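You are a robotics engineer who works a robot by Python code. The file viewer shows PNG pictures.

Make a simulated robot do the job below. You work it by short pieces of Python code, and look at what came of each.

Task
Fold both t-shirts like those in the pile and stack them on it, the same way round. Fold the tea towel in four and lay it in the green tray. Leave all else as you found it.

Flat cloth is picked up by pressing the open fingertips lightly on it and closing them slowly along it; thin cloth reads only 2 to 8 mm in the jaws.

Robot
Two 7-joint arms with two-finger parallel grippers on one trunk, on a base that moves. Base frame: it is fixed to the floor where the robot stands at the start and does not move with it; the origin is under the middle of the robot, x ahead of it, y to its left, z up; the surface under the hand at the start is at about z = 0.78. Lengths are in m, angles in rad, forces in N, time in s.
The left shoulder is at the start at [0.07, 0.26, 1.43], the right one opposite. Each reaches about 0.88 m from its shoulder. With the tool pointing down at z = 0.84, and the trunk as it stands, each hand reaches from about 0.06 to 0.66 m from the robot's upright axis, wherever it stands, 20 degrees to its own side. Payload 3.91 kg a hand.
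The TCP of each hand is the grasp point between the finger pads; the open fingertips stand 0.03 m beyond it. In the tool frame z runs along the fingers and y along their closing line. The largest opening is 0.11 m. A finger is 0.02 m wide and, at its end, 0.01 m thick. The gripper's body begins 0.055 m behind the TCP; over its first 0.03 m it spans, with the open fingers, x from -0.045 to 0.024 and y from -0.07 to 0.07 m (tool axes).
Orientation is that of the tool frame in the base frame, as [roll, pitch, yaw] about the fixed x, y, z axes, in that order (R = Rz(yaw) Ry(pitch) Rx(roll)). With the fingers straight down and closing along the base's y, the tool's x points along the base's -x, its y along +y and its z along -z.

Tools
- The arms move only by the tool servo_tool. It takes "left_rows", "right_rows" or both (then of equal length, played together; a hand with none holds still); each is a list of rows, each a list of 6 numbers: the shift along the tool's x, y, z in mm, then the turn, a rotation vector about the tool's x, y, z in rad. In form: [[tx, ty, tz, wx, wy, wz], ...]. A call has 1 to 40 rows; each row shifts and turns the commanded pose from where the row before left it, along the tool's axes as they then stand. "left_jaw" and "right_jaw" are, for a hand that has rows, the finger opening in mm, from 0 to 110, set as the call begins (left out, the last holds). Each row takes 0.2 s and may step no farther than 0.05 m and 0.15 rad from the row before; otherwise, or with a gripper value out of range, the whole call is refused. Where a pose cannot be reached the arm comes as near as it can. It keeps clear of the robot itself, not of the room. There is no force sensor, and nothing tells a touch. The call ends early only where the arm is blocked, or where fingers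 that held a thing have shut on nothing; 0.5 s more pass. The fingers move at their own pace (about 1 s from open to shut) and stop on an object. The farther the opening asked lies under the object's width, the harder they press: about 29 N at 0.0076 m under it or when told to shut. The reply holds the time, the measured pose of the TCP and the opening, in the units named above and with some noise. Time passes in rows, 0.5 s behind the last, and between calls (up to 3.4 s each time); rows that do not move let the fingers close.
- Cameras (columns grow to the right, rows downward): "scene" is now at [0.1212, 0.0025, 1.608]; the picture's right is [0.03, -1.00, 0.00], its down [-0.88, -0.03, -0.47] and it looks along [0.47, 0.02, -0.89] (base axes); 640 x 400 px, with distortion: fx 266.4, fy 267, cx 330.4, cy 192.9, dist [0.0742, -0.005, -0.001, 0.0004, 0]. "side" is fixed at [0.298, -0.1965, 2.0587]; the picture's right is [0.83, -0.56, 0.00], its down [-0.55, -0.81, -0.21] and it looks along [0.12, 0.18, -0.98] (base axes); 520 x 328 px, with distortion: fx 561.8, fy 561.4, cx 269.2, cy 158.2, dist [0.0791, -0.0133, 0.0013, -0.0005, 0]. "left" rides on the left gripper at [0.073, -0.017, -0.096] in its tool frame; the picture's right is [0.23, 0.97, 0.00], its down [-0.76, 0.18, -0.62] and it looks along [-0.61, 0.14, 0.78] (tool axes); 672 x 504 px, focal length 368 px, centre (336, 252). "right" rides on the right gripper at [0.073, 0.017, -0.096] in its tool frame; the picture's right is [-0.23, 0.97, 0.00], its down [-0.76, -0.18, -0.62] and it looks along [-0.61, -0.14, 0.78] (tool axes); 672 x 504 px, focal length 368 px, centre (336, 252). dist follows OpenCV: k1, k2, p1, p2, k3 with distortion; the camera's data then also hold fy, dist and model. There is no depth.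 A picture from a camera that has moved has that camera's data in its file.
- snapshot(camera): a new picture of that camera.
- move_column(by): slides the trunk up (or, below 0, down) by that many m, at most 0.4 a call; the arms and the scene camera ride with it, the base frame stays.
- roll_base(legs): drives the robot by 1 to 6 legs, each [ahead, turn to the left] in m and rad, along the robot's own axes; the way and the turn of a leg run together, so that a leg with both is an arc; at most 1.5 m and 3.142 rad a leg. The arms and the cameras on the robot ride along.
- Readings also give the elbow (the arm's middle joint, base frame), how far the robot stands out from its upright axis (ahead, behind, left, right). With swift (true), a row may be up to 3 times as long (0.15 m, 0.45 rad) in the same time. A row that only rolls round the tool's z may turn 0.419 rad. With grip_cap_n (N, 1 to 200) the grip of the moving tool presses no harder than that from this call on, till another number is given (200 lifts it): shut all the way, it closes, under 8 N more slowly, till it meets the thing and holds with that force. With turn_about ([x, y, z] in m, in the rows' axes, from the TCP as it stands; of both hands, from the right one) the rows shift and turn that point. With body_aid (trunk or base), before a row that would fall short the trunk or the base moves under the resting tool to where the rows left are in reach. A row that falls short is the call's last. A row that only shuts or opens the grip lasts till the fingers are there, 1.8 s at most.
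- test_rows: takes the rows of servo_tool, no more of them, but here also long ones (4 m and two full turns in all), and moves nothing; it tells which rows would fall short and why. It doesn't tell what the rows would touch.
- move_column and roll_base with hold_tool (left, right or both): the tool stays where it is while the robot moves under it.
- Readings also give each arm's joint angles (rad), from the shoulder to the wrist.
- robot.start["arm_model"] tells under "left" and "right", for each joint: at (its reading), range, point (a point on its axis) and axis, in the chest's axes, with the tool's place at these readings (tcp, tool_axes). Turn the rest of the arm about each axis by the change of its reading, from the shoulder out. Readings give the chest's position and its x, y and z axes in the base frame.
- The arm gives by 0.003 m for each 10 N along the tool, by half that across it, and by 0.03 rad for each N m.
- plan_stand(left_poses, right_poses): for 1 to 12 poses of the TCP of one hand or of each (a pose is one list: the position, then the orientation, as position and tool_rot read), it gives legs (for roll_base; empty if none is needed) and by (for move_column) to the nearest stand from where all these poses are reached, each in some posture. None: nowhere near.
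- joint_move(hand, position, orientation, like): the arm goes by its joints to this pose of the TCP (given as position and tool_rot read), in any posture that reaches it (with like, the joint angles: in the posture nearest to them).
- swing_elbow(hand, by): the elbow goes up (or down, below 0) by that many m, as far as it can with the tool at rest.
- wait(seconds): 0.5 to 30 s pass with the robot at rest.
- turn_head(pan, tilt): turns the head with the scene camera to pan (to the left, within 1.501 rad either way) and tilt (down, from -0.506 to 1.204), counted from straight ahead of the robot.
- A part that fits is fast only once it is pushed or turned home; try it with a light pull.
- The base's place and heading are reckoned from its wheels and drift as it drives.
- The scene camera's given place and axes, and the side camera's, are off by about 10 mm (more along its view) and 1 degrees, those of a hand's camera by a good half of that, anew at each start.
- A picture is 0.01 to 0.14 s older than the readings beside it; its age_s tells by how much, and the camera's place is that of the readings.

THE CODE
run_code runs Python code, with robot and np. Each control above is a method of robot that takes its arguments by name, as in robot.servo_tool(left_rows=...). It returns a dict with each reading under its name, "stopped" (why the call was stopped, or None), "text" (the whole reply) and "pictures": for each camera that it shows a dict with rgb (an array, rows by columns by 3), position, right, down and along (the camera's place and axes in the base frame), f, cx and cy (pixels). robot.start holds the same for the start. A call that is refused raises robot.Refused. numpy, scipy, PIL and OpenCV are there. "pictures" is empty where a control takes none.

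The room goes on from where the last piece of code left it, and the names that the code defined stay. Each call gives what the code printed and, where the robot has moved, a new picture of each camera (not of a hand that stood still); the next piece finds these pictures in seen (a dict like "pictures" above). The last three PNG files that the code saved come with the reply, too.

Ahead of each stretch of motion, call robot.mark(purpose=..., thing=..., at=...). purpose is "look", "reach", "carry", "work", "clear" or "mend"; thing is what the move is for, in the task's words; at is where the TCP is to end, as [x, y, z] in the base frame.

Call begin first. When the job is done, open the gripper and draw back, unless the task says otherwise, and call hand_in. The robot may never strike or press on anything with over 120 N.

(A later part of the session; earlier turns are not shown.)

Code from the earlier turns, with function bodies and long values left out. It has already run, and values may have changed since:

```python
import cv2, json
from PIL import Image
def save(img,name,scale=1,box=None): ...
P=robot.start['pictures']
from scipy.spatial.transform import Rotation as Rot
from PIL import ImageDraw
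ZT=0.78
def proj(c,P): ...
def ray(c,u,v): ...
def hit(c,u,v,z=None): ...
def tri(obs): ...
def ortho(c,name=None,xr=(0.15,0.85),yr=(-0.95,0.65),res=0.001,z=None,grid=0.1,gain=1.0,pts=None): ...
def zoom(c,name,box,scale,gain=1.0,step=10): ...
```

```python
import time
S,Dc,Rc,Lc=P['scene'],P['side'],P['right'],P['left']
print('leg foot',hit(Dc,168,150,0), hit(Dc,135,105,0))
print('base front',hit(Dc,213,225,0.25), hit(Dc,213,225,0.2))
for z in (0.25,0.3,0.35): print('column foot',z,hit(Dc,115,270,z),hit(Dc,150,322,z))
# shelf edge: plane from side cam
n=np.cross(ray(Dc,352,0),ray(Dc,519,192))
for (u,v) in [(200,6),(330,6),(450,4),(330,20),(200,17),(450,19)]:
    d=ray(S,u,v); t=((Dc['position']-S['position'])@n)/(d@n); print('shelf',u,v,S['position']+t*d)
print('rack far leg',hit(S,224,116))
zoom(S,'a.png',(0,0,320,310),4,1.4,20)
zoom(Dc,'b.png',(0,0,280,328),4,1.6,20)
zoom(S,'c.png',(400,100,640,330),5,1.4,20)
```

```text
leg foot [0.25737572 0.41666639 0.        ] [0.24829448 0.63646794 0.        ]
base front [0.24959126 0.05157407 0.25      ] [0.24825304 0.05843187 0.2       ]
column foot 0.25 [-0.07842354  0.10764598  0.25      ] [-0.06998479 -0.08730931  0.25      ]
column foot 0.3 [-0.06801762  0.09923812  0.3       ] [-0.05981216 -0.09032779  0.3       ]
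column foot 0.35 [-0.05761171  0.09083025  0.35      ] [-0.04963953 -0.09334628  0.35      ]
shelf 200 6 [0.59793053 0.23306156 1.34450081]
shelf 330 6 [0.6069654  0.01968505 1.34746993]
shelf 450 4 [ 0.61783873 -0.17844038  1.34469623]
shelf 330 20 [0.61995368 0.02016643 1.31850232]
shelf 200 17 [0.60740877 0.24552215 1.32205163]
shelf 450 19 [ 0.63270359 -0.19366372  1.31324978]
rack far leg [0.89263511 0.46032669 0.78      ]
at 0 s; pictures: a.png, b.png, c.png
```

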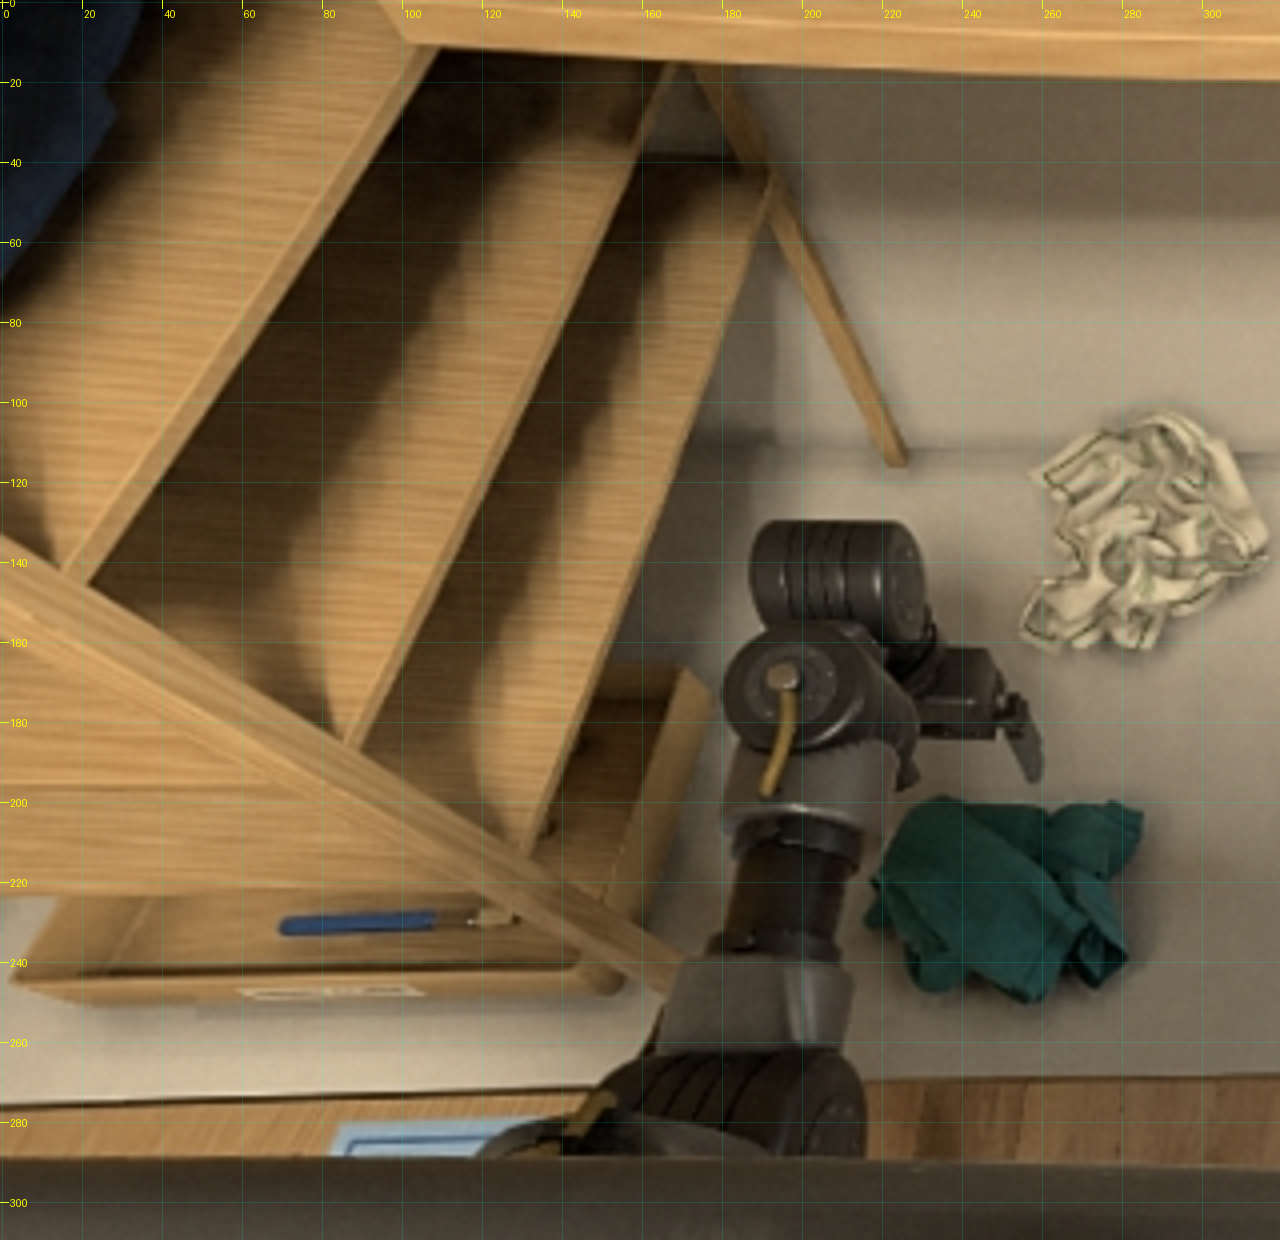

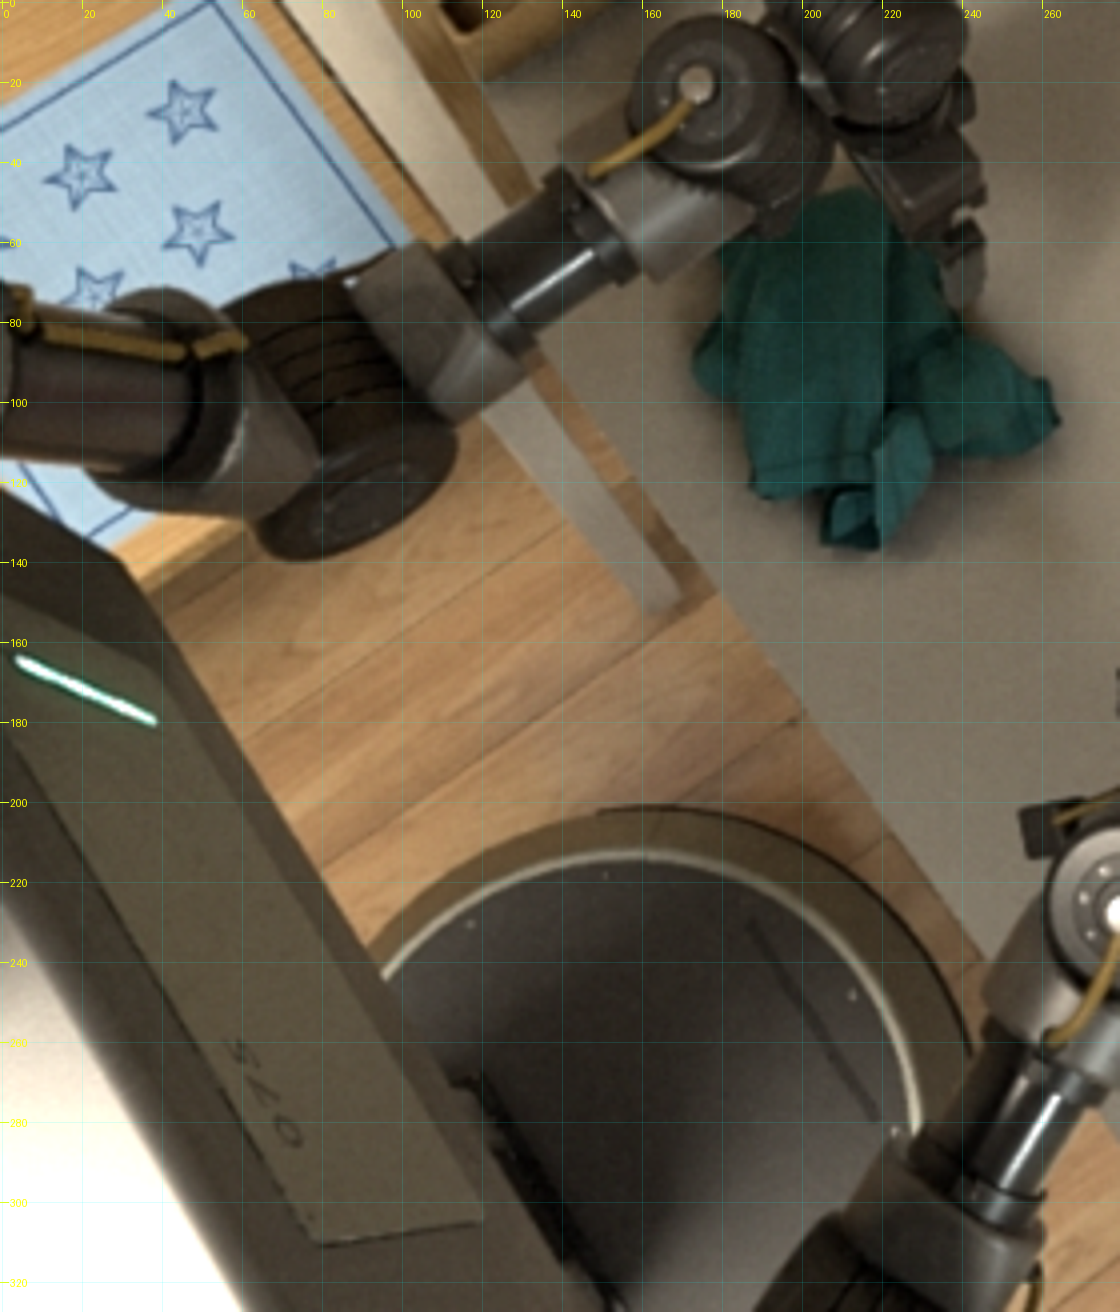

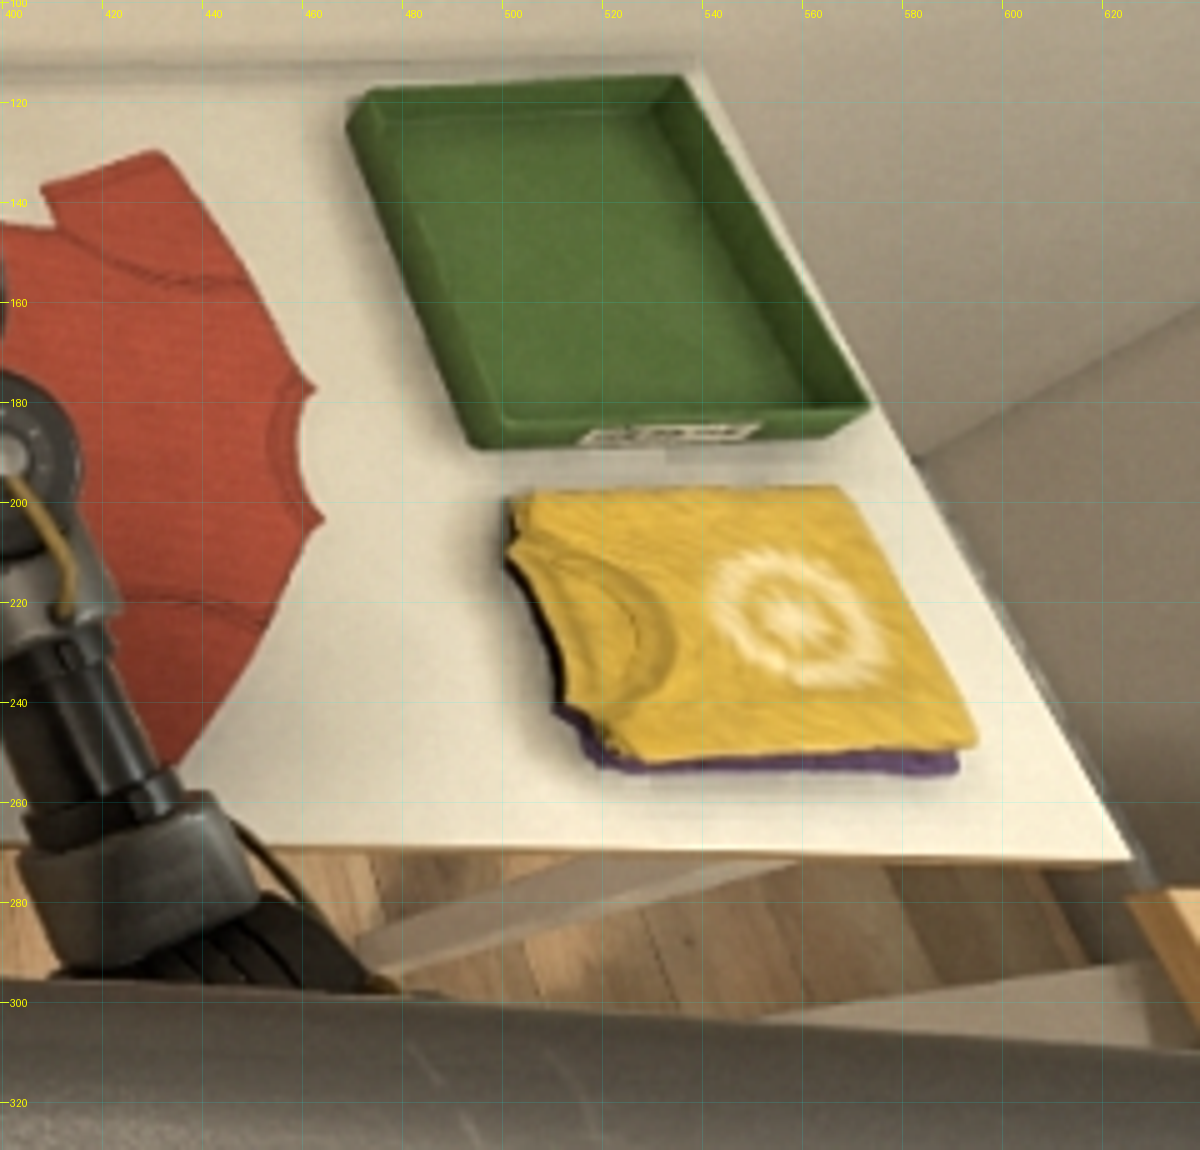

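```python
from scipy.optimize import least_squares
from scipy.spatial.transform import Slerp
AM=robot.start['arm_model']
def rv(v): return Rot.from_rotvec(v).as_matrix()
def fk(h,q):
    m=AM[h]; R=np.eye(3); t=np.zeros(3); pts=[]
    for i in range(7):
        p=np.array(m['point'][i]); a=np.array(m['axis'][i]); a=a/np.linalg.norm(a)
        pts.append(R@p+t)
        Ri=rv(a*(q[i]-m['at'][i]))
        t=t+R@(p-Ri@p); R=R@Ri
    return R@np.array(m['tcp'])+t, R@np.array(m['tool_axes']).T, np.array(pts)
def Rz(a): return rv([0,0,a])
def ik(h,p,R,stand,q0=None,w=0.003):
    # stand=(x,y,heading,chest z)
    B=Rz(stand[2]); o=np.array([stand[0],stand[1],stand[3]])
    pl=B.T@(np.array(p)-o); Rl=B.T@R
    rg=np.array(AM[h]['range']); q0=np.array(AM[h]['at'] if q0 is None else q0)
    q0=np.clip(q0,rg[:,0]+0.031,rg[:,1]-0.031)
    def f(q):
        a,b,_=fk(h,q); return np.r_[a-pl,0.2*Rot.from_matrix(b@Rl.T).as_rotvec(),w*(q-q0)]
    s=least_squares(f,q0,bounds=(rg[:,0]+0.03,rg[:,1]-0.03))
    pts=fk(h,s.x)[2]@B.T+o
    return s.x,float(np.linalg.norm(s.fun[:6])),pts
R0=np.diag([-1.,1,-1])
def TR(yaw=0,tilt=0,tdir=0):
    """tool down, turned by yaw (deg) about vertical; fingers then lean by tilt deg to point toward azimuth tdir"""
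    d=np.radians(tdir); ax=np.array([np.sin(d),-np.cos(d),0])
    return rv(ax*np.radians(tilt))@Rz(np.radians(yaw))@R0
print(TR(0,30,0)[:,2])
print('table leg',hit(S,472,292,0))
for st in [(0.16,-0.22,-0.1,1.33),(0.2,-0.22,-0.1,1.35),(0.2,-0.25,0,1.33),(0.2,-0.22,0,1.31)]:
    print(st)
    for h,p,R in [('left',(0.81,-0.07,0.81),TR(-99)),('right',(0.85,-0.37,0.81),TR(100)),('left',(0.5,-0.02,0.81),TR(-99)),('right',(0.39,-0.3,0.81),TR(60)),('right',(0.55,-0.32,0.98),TR(80)),('left',(0.75,0.2,0.83),TR(0))]:
        q,e,pts=ik(h,p,R,st); print('  ',h,p,np.round(q,2),round(e,4),np.round(pts[3],2))
```

```text
[ 0.5        0.        -0.8660254]
table leg [ 0.37008202 -0.77849239  0.        ]
(0.16, -0.22, -0.1, 1.33)
   left (0.81, -0.07, 0.81) [ 0.71  0.02 -0.07  0.76 -0.54 -1.45 -1.04] 0.0001 [0.52 0.01 1.06]
   right (0.85, -0.37, 0.81) [ 0.99 -0.23 -0.16  0.19 -0.01 -1.09 -1.56] 0.0342 [ 0.53 -0.43  1.15]
   left (0.5, -0.02, 0.81) [-0.23 -0.12  0.11  2.05 -0.39 -1.82 -1.39] 0.0002 [ 0.2  -0.01  0.96]
   right (0.39, -0.3, 0.81) [-0.21  0.07 -0.69  2.02 -0.32 -1.83 -0.15] 0.0001 [ 0.15 -0.49  0.95]
   right (0.55, -0.32, 0.98) [ 0.11 -0.07 -0.54  2.11 -0.   -1.98 -0.95] 0.0645 [ 0.28 -0.45  0.96]
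   left (0.75, 0.2, 0.83) [ 0.47  0.2   0.4   1.18 -0.07 -1.69 -0.27] 0.0 [0.46 0.1  1.01]
(0.2, -0.22, -0.1, 1.35)
   left (0.81, -0.07, 0.81) [ 0.57  0.01 -0.05  0.95 -0.62 -1.5  -0.97] 0.0001 [0.53 0.01 1.05]
   right (0.85, -0.37, 0.81) [ 0.94 -0.23 -0.18  0.19 -0.02 -1.11 -1.53] 0.0147 [ 0.57 -0.43  1.16]
   left (0.5, -0.02, 0.81) [-0.34 -0.1   0.09  2.06 -0.43 -1.73 -1.32] 0.0002 [0.2  0.01 0.98]
   right (0.39, -0.3, 0.81) [-0.24  0.16 -0.79  2.02 -0.34 -1.75 -0.  ] 0.0 [ 0.17 -0.52  0.98]
   right (0.55, -0.32, 0.98) [ 0.02 -0.02 -0.59  2.19 -0.   -1.98 -0.9 ] 0.0568 [ 0.28 -0.47  0.97]
   left (0.75, 0.2, 0.83) [ 0.36  0.17  0.44  1.3  -0.07 -1.69 -0.3 ] 0.0 [0.46 0.09 1.01]
(0.2, -0.25, 0, 1.33)
   left (0.81, -0.07, 0.81) [ 0.64 -0.02 -0.09  0.88 -0.62 -1.52 -1.02] 0.0001 [ 0.52 -0.    1.05]
   right (0.85, -0.37, 0.81) [ 0.87 -0.13 -0.24  0.42 -0.37 -1.28 -1.14] 0.0005 [ 0.58 -0.46  1.11]
   left (0.5, -0.02, 0.81) [-0.28 -0.12  0.09  2.09 -0.38 -1.81 -1.48] 0.0002 [ 0.2  -0.03  0.96]
   right (0.39, -0.3, 0.81) [-0.23  0.15 -0.85  2.07 -0.31 -1.82  0.1 ] 0.0 [ 0.2  -0.54  0.96]
   right (0.55, -0.32, 0.98) [-0.    0.   -0.59  2.27 -0.   -1.98 -0.8 ] 0.0682 [ 0.29 -0.49  0.95]
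   left (0.75, 0.2, 0.83) [ 0.46  0.17  0.36  1.21 -0.09 -1.7  -0.3 ] 0.0 [0.46 0.09 1.01]
(0.2, -0.22, 0, 1.31)
   left (0.81, -0.07, 0.81) [ 0.65 -0.08 -0.09  0.93 -0.62 -1.58 -0.99] 0.0001 [0.52 0.01 1.03]
   right (0.85, -0.37, 0.81) [ 0.83 -0.06 -0.18  0.59 -0.55 -1.4  -1.03] 0.0003 [ 0.57 -0.45  1.08]
   left (0.5, -0.02, 0.81) [-0.27 -0.08 -0.06  2.13 -0.31 -1.88 -1.4 ] 0.0002 [0.2  0.01 0.94]
   right (0.39, -0.3, 0.81) [-0.28  0.18 -0.77  2.18 -0.26 -1.86 -0.02] 0.0 [ 0.19 -0.53  0.94]
   right (0.55, -0.32, 0.98) [-0.18 -0.37 -0.1   2.38 -0.58 -1.98 -0.91] 0.0784 [ 0.24 -0.34  0.96]
   left (0.75, 0.2, 0.83) [ 0.44  0.14  0.31  1.32 -0.06 -1.78 -0.28] 0.0 [0.46 0.1  0.99]
at 0 s; pictures: none, as the robot has not moved
```

```python
def avg(cam,n=4):
    ps=[robot.snapshot(camera=cam)['pictures'][cam] for _ in range(n)]
    c=dict(ps[-1]); c['rgb']=np.mean([p['rgb'] for p in ps],0).round().astype(np.uint8); return c
t0=time.time()
S0,D0,Rc0,Lc0=avg('scene'),avg('side'),avg('right',2),avg('left',2)
print(time.time()-t0)
zoom(Rc0,'a.png',(0,30,240,370),4,1.4,20)
zoom(Rc0,'b.png',(400,100,672,400),4,1.4,20)
ortho(D0,'c.png',xr=(0.3,0.56),yr=(0.1,0.42),res=0.0003,z=0.8,gain=2.6,grid=0.05)
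```

```text
3.479505777359009
at 0 s; pictures: a.png, b.png, c.png
```

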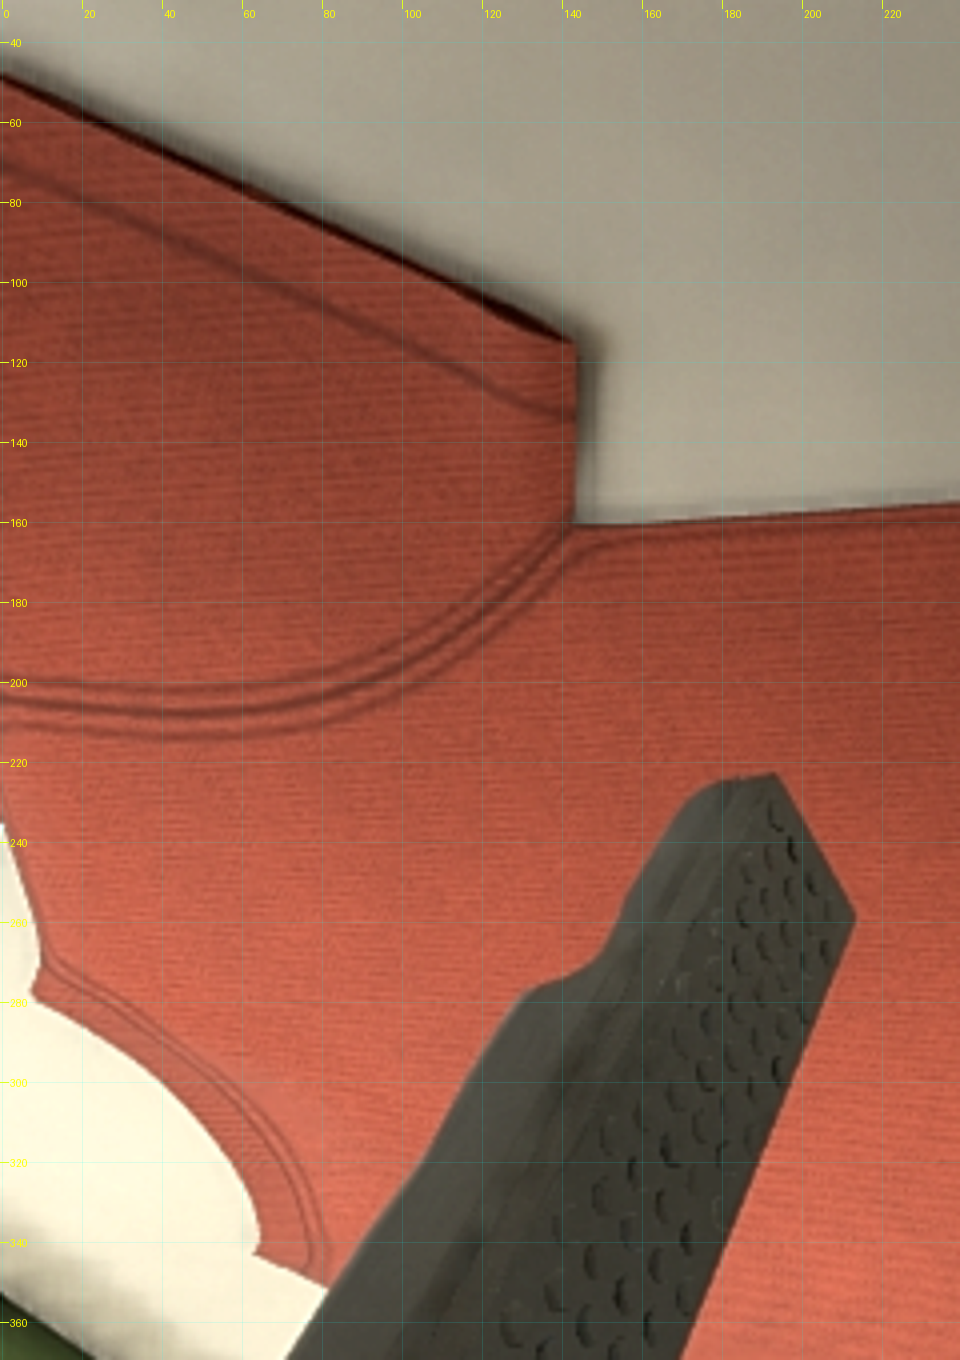

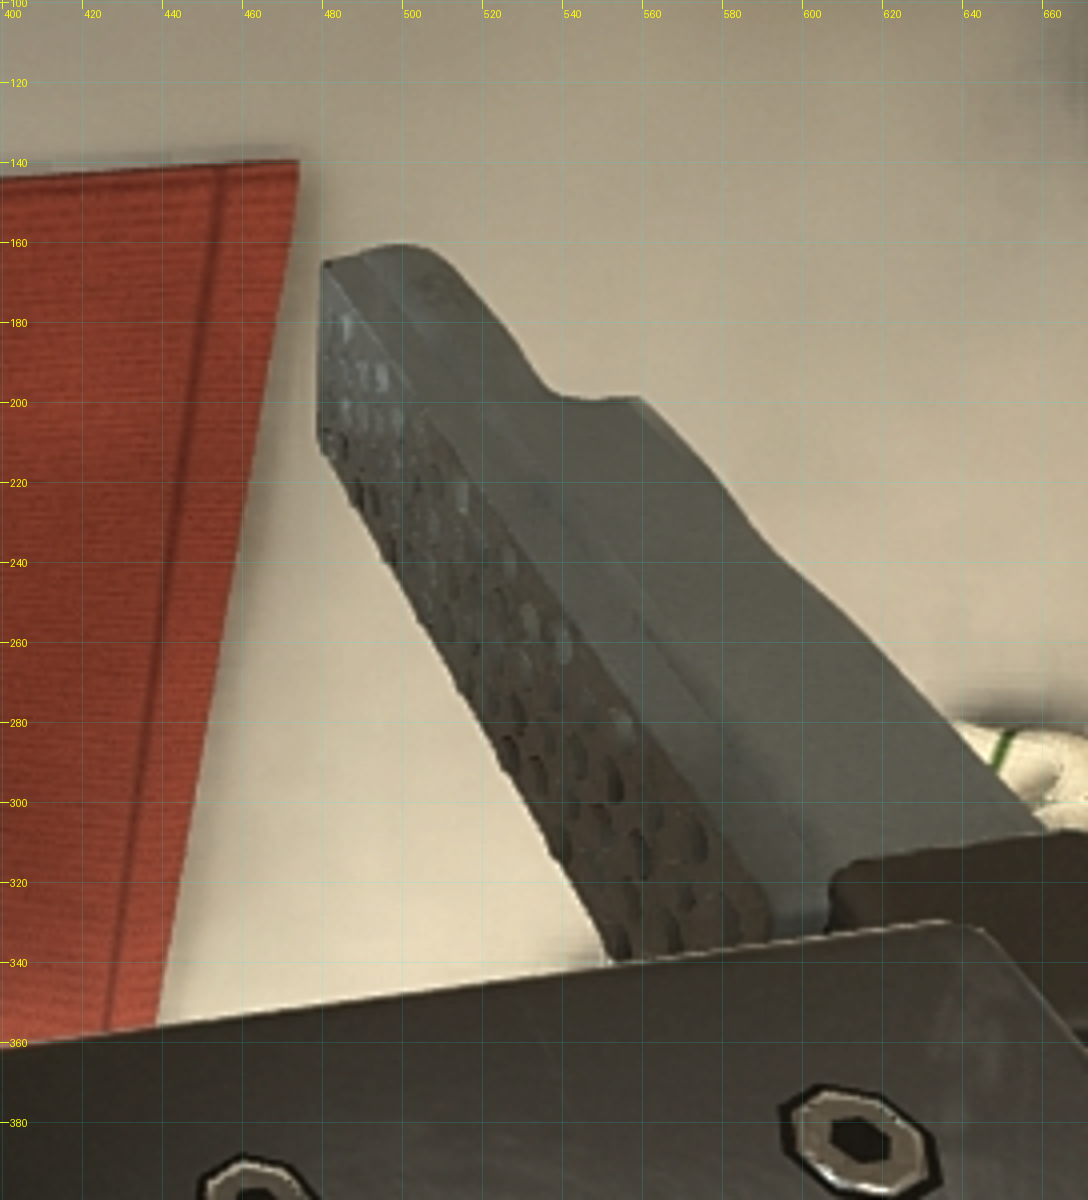

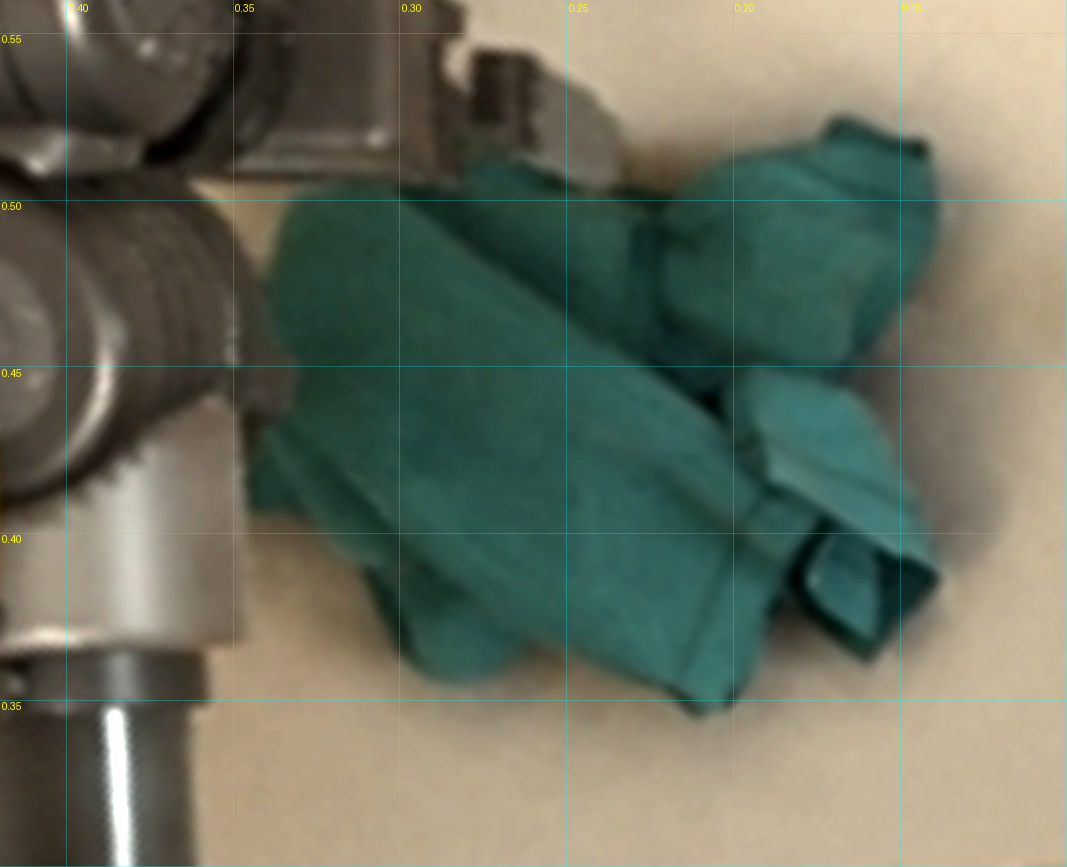

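```python
zoom(Lc0,'a.png',(100,120,560,300),3,1.6,20)
CAL={k:np.zeros(6) for k in ('scene','side','left','right')}
def corr(c,x):
    c=dict(c); M=np.stack([c['right'],c['down'],c['along']],1)
    u,s_,vt=np.linalg.svd(M); M=u@vt
    c['position']=c['position']+M@x[:3]; M=M@rv(x[3:6])
    c['right'],c['down'],c['along']=M.T
    return c
def pose(r,h): return np.array(r[h+'_position']),Rot.from_euler('xyz',r[h+'_tool_rot']).as_matrix()
st=robot.start
pr,Rr=pose(st,'right'); pl,Rl=pose(st,'left')
for c,p,R in ((Rc,pr,Rr),(Lc,pl,Rl)):
    print(np.round(proj(c,[p+R@np.array([a,b,0.03]) for b in (0.055,-0.055) for a in (0.01,-0.01)]),1))
obs={'A':[('scene',343.6,135.6),('side',420.3,103)],'B':[('scene',328.7,210.5),('right',474.3,139.5)],
'C':[('scene',410.8,145.2),('side',478.5,203)],'D':[('scene',407.5,136.7),('side',489,189.7)],
'E':[('scene',462.7,177.5),('side',478,303.7),('right',62.5,343)],'F':[('scene',464.5,203.5),('side',434,326),('right',7,278)],
'G':[('side',345.5,268.3),('right',143,160.3)],'H':[('side',327.8,268.7),('right',143,115.5)]}
cams={'scene':S,'side':Dc,'right':Rc,'left':Lc}
for k,o in obs.items(): print(k,tri([(cams[a],u,v) for a,u,v in o]))
for h,a,b in (('right',(400.8,191),(281,228)),('left',(195,168),(173.5,20))):
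    p,e=tri([(S,*a),(Dc,*b)]); m=AM[h]; q=np.array(m['point'][4])+[0,0,1.43]; print(h,p,e,p-q,m['axis'][4])
```

```text
[[479.3 148.5]
 [478.8 196.3]
 [195.9 208.5]
 [217.1 247. ]]
[[474.3 207.9]
 [453.2 246.6]
 [189.4 147.9]
 [190.2 196. ]]
A (array([ 0.8573826 , -0.03882052,  0.71903144]), [0.01156690645601976, 0.011566906456019694])
B (array([0.53238562, 0.02150122, 0.70404222]), [0.009051425363112509, 0.009051425363112483])
C (array([ 0.82265789, -0.31687332,  0.70852398]), [0.01020713179731541, 0.010207131797315337])
D (array([ 0.8599389 , -0.30476569,  0.7170275 ]), [0.010320184021306756, 0.01032018402130689])
E (array([ 0.64664761, -0.47540297,  0.77731534]), [0.020929133646001876, 0.013343369337198194, 0.00965726606797103])
F (array([ 0.54120076, -0.45986427,  0.77749215]), [0.019483530308979605, 0.012589700682226708, 0.009616289407830951])
G (array([ 0.45984362, -0.26655987,  0.77662219]), [0.0047351199397112015, 0.004735119939711058])
H (array([ 0.42674938, -0.2456597 ,  0.77757612]), [0.004708621812756188, 0.004708621812756054])
right [ 0.36575559 -0.13157178  1.15006579] [0.00759319905625337, 0.007593199056253277] [-0.01444441 -0.00527178  0.02386579] [0.3483, 0.1471, -0.9258]
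left [0.41198249 0.27775564 1.14366425] [0.008514059580828452, 0.0085140595808285] [-0.01591751  0.00695564  0.05336425] [-0.2111, -0.0082, 0.9774]
at 0 s; pictures: a.png
```

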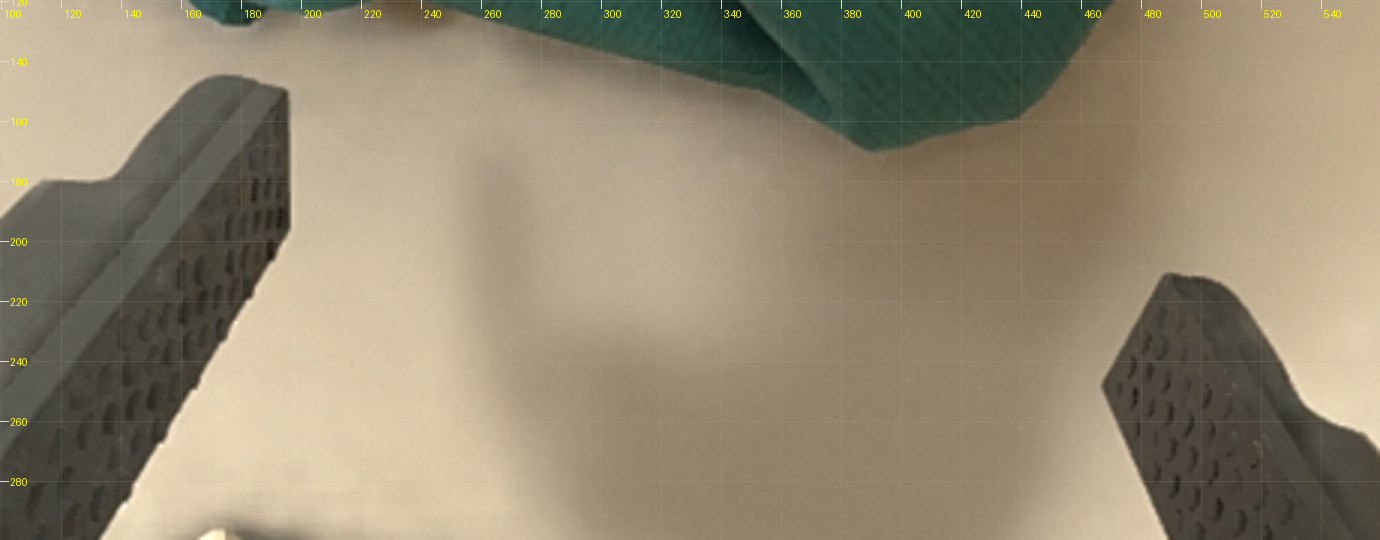

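```python
FING={'right':[(480,165),(478.7,209.5),(193.5,222.5),(213.5,258)],'left':[(488.5,210.5),(466.7,248),(195.5,149.5),(196.3,196)]}
names=list(obs); order=['scene','side','left','right']
def unpack(x):
    return {k:x[6*i:6*i+6] for i,k in enumerate(order)},x[24],x[25],x[26:29],{n:x[29+2*i:31+2*i] for i,n in enumerate(names)}
def res(x):
    C,z,kd,fg,pts=unpack(x); cc={k:corr(cams[k],C[k]) for k in order}; r=[]
    for n in names:
        for a,u,v in obs[n]: r+=list((proj(cc[a],[*pts[n],z])-[u,v])/(0.6 if a!='right' else 1.5))
    for h,p,R in (('right',pr,Rr),('left',pl,Rl)):
        q=[p+R@np.array([a*fg[0],b*fg[1],fg[2]]) for b in (1,-1) for a in (1,-1)]
        r+=list(((proj(cc[h],q)-FING[h])/1.0).ravel())
    for h,a,b,sg in (('right',(400.8,191),(281,228),-1),('left',(195,168),(173.5,20),1)):
        m=AM[h]; q=np.array(m['point'][4])+[0,0,1.43]+sg*kd*np.array(m['axis'][4])
        r+=list((proj(cc['scene'],q)-a)/1.2)+list((proj(cc['side'],q)-b)/1.2)
    for k in order:
        s=1 if k in('scene','side') else 0.55
        r+=list(C[k]/(s*np.array([.006,.006,.01,.011,.011,.011])))
    r+=[(z-0.783)/0.005,(kd-0.05)/0.02,(fg[0]-0.01)/0.001,(fg[1]-0.055)/0.0005,(fg[2]-0.03)/0.002]
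    return np.array(r)
x0=np.r_[np.zeros(24),0.783,0.05,0.01,0.055,0.03,np.concatenate([hit(cams[obs[n][0][0]],*obs[n][0][1:])[:2] for n in names])]
s=least_squares(res,x0,x_scale=0.01); C,z,kd,fg,pts=unpack(s.x)
np.set_printoptions(precision=4,suppress=True,linewidth=160)
print(s.cost,z,kd,fg); print(C); print(pts); print(np.round(s.fun,1))
print(np.sqrt(np.diag(np.linalg.inv(s.jac.T@s.jac)))[24:])
CAL=C
def cc(c,k): return corr(c,CAL[k])
ortho(cc(S0,'scene'),'a.png',xr=(0.25,1.0),gain=1.3,z=z)
ortho(cc(D0,'side'),'b.png',xr=(0.25,1.0),gain=1.3,z=z)
```

```text
7.851988927928067 0.7811790408106704 0.0558286033646673 [0.0095 0.0552 0.0288]
{'scene': array([ 0.007 ,  0.0016, -0.0005,  0.0124,  0.016 , -0.0034]), 'side': array([-0.0015,  0.0004,  0.0069,  0.0056,  0.0013,  0.0009]), 'left': array([-0.0036, -0.0003,  0.0029, -0.0002, -0.0025,  0.0009]), 'right': array([ 0.0006, -0.0043,  0.0001,  0.0029,  0.0003, -0.0046])}
{'A': array([ 0.8296, -0.0504]), 'B': array([ 0.4998, -0.0004]), 'C': array([ 0.791 , -0.3114]), 'D': array([ 0.8301, -0.3013]), 'E': array([ 0.6496, -0.4802]), 'F': array([ 0.5435, -0.464 ]), 'G': array([ 0.4587, -0.2601]), 'H': array([ 0.4262, -0.2398])}
[ 0.4 -0.4 -0.3 -0.1 -0.1 -0.1 -0.1 -0.1  0.2 -0.3 -0.2 -0.  -0.4  0.5  0.3  0.   0.2 -0.4 -0.4  0.4  0.3  0.5 -0.2  0.1  0.2  0.  -0.  -0.1 -0.  -0.5 -0.5
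  0.   0.6 -0.   0.2 -0.5 -0.4 -0.1  0.3 -0.2  0.  -0.1  0.2  0.3 -0.2  0.1  0.1  0.   0.2 -0.1 -0.2  0.   0.3  0.3 -0.5  0.2  0.1  0.4  0.2  0.1  1.2  0.3
 -0.1  1.1  1.5 -0.3 -0.3  0.1  0.7  0.5  0.1  0.1 -1.1 -0.1  0.5 -0.  -0.4  0.1  0.2 -1.3  0.   0.5  0.1 -0.8 -0.4  0.3 -0.5  0.5 -0.6]
[0.0033 0.0049 0.0002 0.0005 0.0016 0.0038 0.0022 0.0019 0.0016 0.0036 0.0028 0.0039 0.0028 0.0029 0.0036 0.0023 0.0034 0.0017 0.0021 0.0015 0.0019]
at 0 s; pictures: a.png, b.png
```

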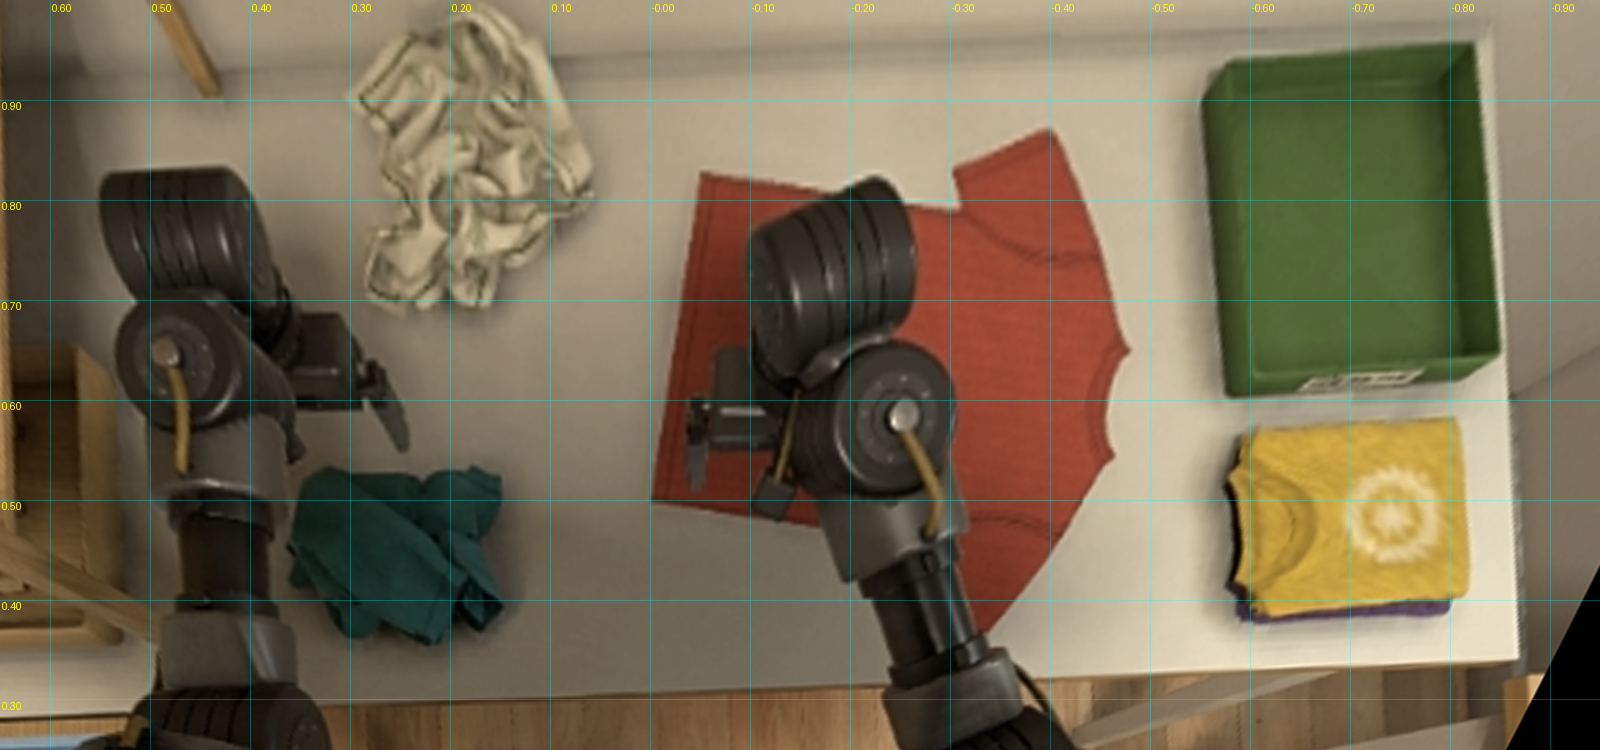

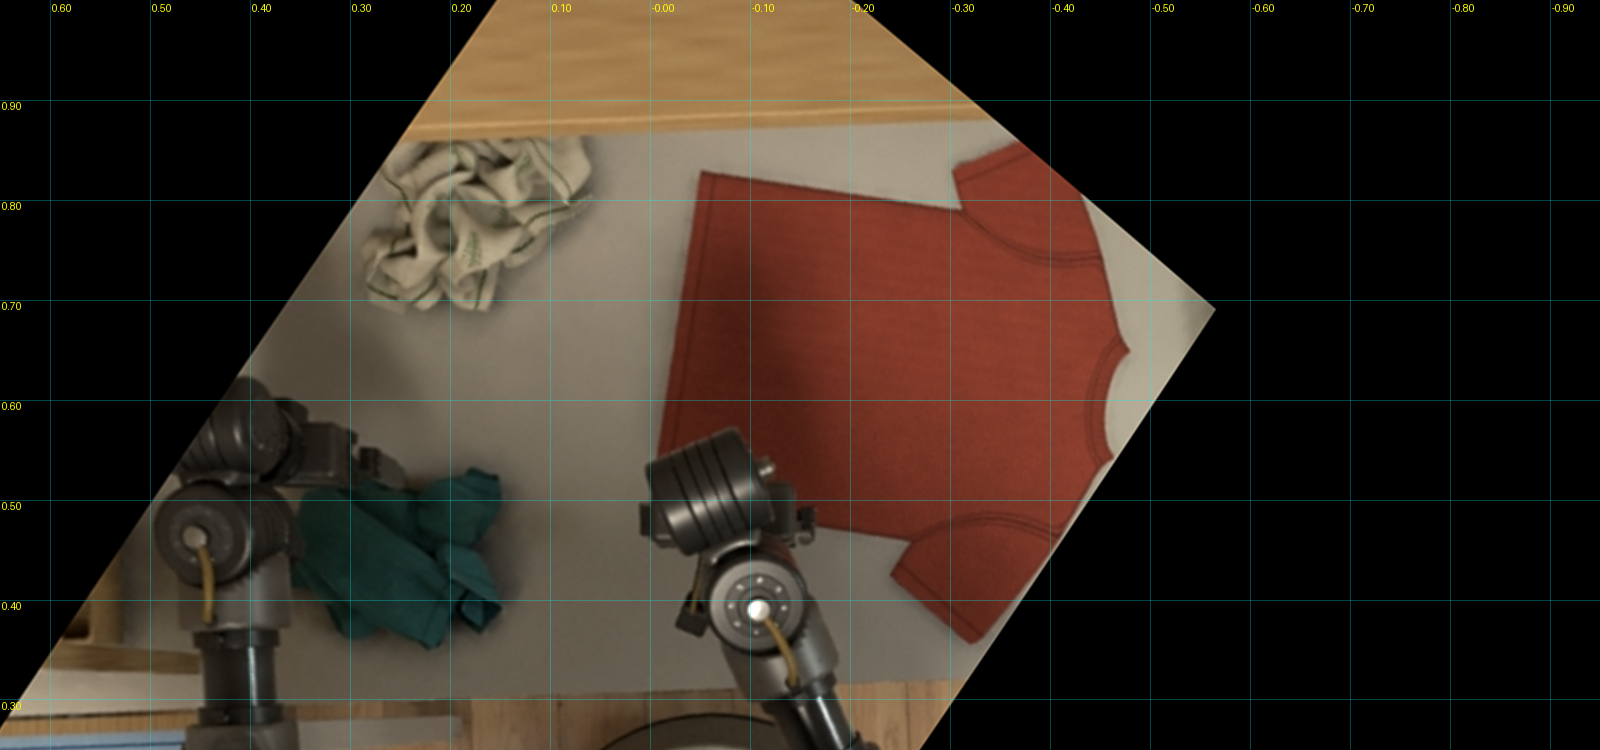

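```python
from scipy.interpolate import PchipInterpolator, CubicSpline
CMD={}; LAST={}
def sync(r,hs=('left','right')):
    for h in hs: CMD[h]=pose(r,h)
def show(r):
    LAST.update({k:v for k,v in r.items()})
    print('t',r.get('clock'),'stopped',r['stopped'],'base',r.get('robot x, y, heading'),'chest z',r['chest position'][2])
    for h in('left','right'):
        p,R=pose(r,h)
        e=(np.round((p-CMD[h][0])*1000,1),np.round(Rot.from_matrix(R@CMD[h][1].T).as_rotvec(),3)) if h in CMD else ''
        print(' ',h,p,'w',r[h+'_grip_width'],'err',*e,'elbow',r[h+'_elbow'],'q',np.round(r[h+'_joint angles'],2))
def torows(h,poses,start=None):
    p,R=CMD[h] if start is None else start; rows=[]
    for q,Q in poses:
        q=np.array(q,float)
        rows.append([float(a) for a in np.r_[R.T@(q-p)*1000,Rot.from_matrix(R.T@Q).as_rotvec()]]); p,R=q,Q
    return rows
def ease(n,a=0.25,b=0.25):
    t=(np.arange(2000)+.5)/2000; v=np.minimum(1,np.minimum(t/max(a,1e-6),(1-t)/max(b,1e-6))); s=np.r_[0,np.cumsum(v)]; s/=s[-1]
    return np.interp(np.arange(1,n+1)/n,np.linspace(0,1,2001),s)
def curve(keys,ts=None):
    Pn=np.array([k[0] for k in keys],float); Rs=Rot.from_matrix(np.array([k[1] for k in keys]))
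    if ts is None:
        d=np.maximum(np.linalg.norm(np.diff(Pn,axis=0),axis=1),(Rs[:-1].inv()*Rs[1:]).magnitude()/3)+1e-5; ts=np.r_[0,np.cumsum(d)]/d.sum()
    f=PchipInterpolator(ts,Pn); g=Slerp(ts,Rs)
    return lambda s:[(f(x),g(x).as_matrix()) for x in np.clip(s,0,ts[-1])]
def okrows(rows,v,w):
    a=np.array(rows); return np.linalg.norm(a[:,:3],axis=1).max()<=v*1000 and np.linalg.norm(a[:,3:],axis=1).max()<=w
def plan(L=None,R=None,v=0.045,w=0.145,ts=None,n0=1,ea=(0.2,0.25),start=None):
    st_=start or CMD
    cv={h:curve([st_[h]]+list(k),ts) for h,k in(('left',L),('right',R)) if k}
    for n in range(n0,200):
        out={h:c(ease(n,*ea)) for h,c in cv.items()}
        if all(okrows(torows(h,o,st_[h]),v,w) for h,o in out.items()): return out
def test(pl):
    r=robot.test_rows(**{h+'_rows':torows(h,o) for h,o in pl.items()}); print(r['text']); return r
def run(pl,lj=None,rj=None,quiet=False,**kw):
    n=len(next(iter(pl.values())))
    for i in range(0,n,40):
        a={h+'_rows':torows(h,o[i:i+40]) for h,o in pl.items()}
        if lj is not None and 'left' in pl: a['left_jaw']=lj
        if rj is not None and 'right' in pl: a['right_jaw']=rj
        r=robot.servo_tool(**a,**kw)
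        for h,o in pl.items(): e=o[i:i+40][-1]; CMD[h]=(np.array(e[0],float),e[1])
        if r['stopped']:
            print('STOPPED',r['text']); show(r); sync(r,list(pl)); return r
    if quiet: LAST.update(r)
    else: show(r)
    return r
def hold(hs,n=1): return {h:[CMD[h]]*n for h in hs}
def mark(p,t,at): robot.mark(purpose=p,thing=t,at=[float(a) for a in at])
mark('reach','red t-shirt',(0.36,-0.32,0.81))
r=robot.roll_base(legs=[[0.06,-1.08],[0.218,0],[0.06,1.08]])
print(r['text']); sync(r); show(r)
```

```text
clock: 7.3
left_position: [0.6948, 0.0306, 0.9167]
left_tool_rot: [-3.142, 0.0, -3.121]
left_grip_width: 0.11
left_joint angles: [0.251, 0.009, 0.026, 1.532, 0.01, -1.785, -0.038]
left_elbow: [0.386, 0.015, 1.071]
right_position: [0.6456, -0.3423, 0.9651]
right_tool_rot: [-3.142, 0.002, -3.119]
right_grip_width: 0.11
right_joint angles: [0.199, -0.08, -0.405, 1.744, 0.01, -1.958, 0.401]
right_elbow: [0.374, -0.467, 1.067]
trunk travel left (down, up): [-0.94, 0.0]
robot x, y, heading: [0.1976, -0.253, 0.024]
stands out: [0.55, 0.28, 0.34, 0.32]
chest position: [0.1974, -0.2536, 1.4299]
chest axes: [[0.9998, 0.0214, 0.0], [-0.0214, 0.9998, 0.0004], [0.0, -0.0004, 1.0]]
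head pan, tilt: [0.033, 1.087]
t 7.3 stopped None base [0.1976, -0.253, 0.024] chest z 1.4299
  left [0.6948 0.0306 0.9167] w 0.11 err [0. 0. 0.] [0. 0. 0.] elbow [0.386, 0.015, 1.071] q [ 0.25  0.01  0.03  1.53  0.01 -1.78 -0.04]
  right [ 0.6456 -0.3423  0.9651] w 0.11 err [0. 0. 0.] [0. 0. 0.] elbow [0.374, -0.467, 1.067] q [ 0.2  -0.08 -0.4   1.74  0.01 -1.96  0.4 ]
at 7 s; pictures: scene, right, left, side
```

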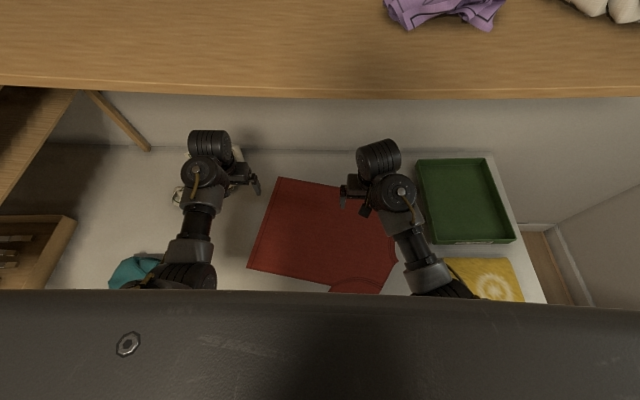

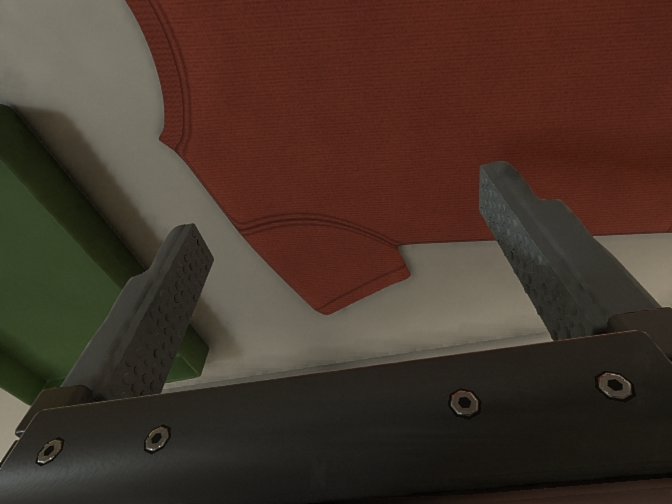

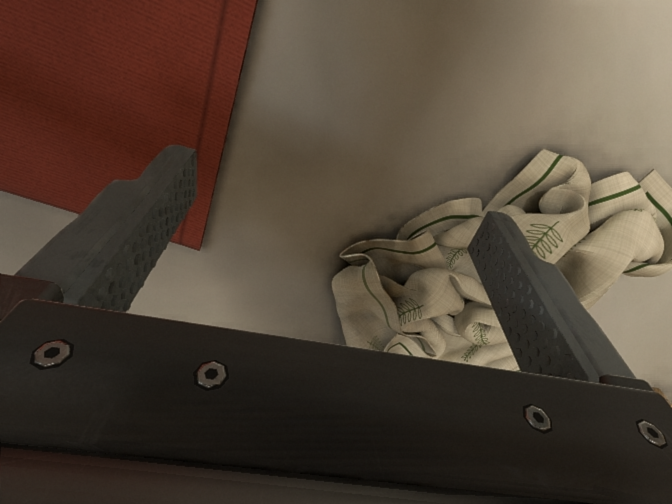

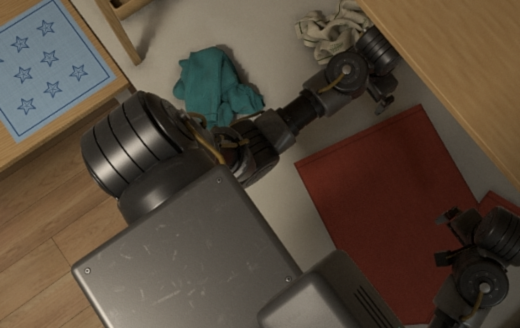

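```python
V1={k:seen[k] for k in seen}; r1=dict(r)
pp=list(pts.values())
ortho(cc(V1['scene'],'scene'),'a.png',xr=(0.3,1.0),yr=(-0.9,0.45),gain=1.3,z=z,pts=pp)
ortho(cc(V1['right'],'right'),'b.png',xr=(0.55,1.0),yr=(-0.7,-0.1),res=0.0005,gain=1.5,z=z,pts=pp)
ortho(cc(V1['left'],'left'),'c.png',xr=(0.55,1.0),yr=(-0.25,0.35),res=0.0005,gain=1.5,z=z,pts=pp)
```

```text
at 7 s; pictures: a.png, b.png, c.png
```

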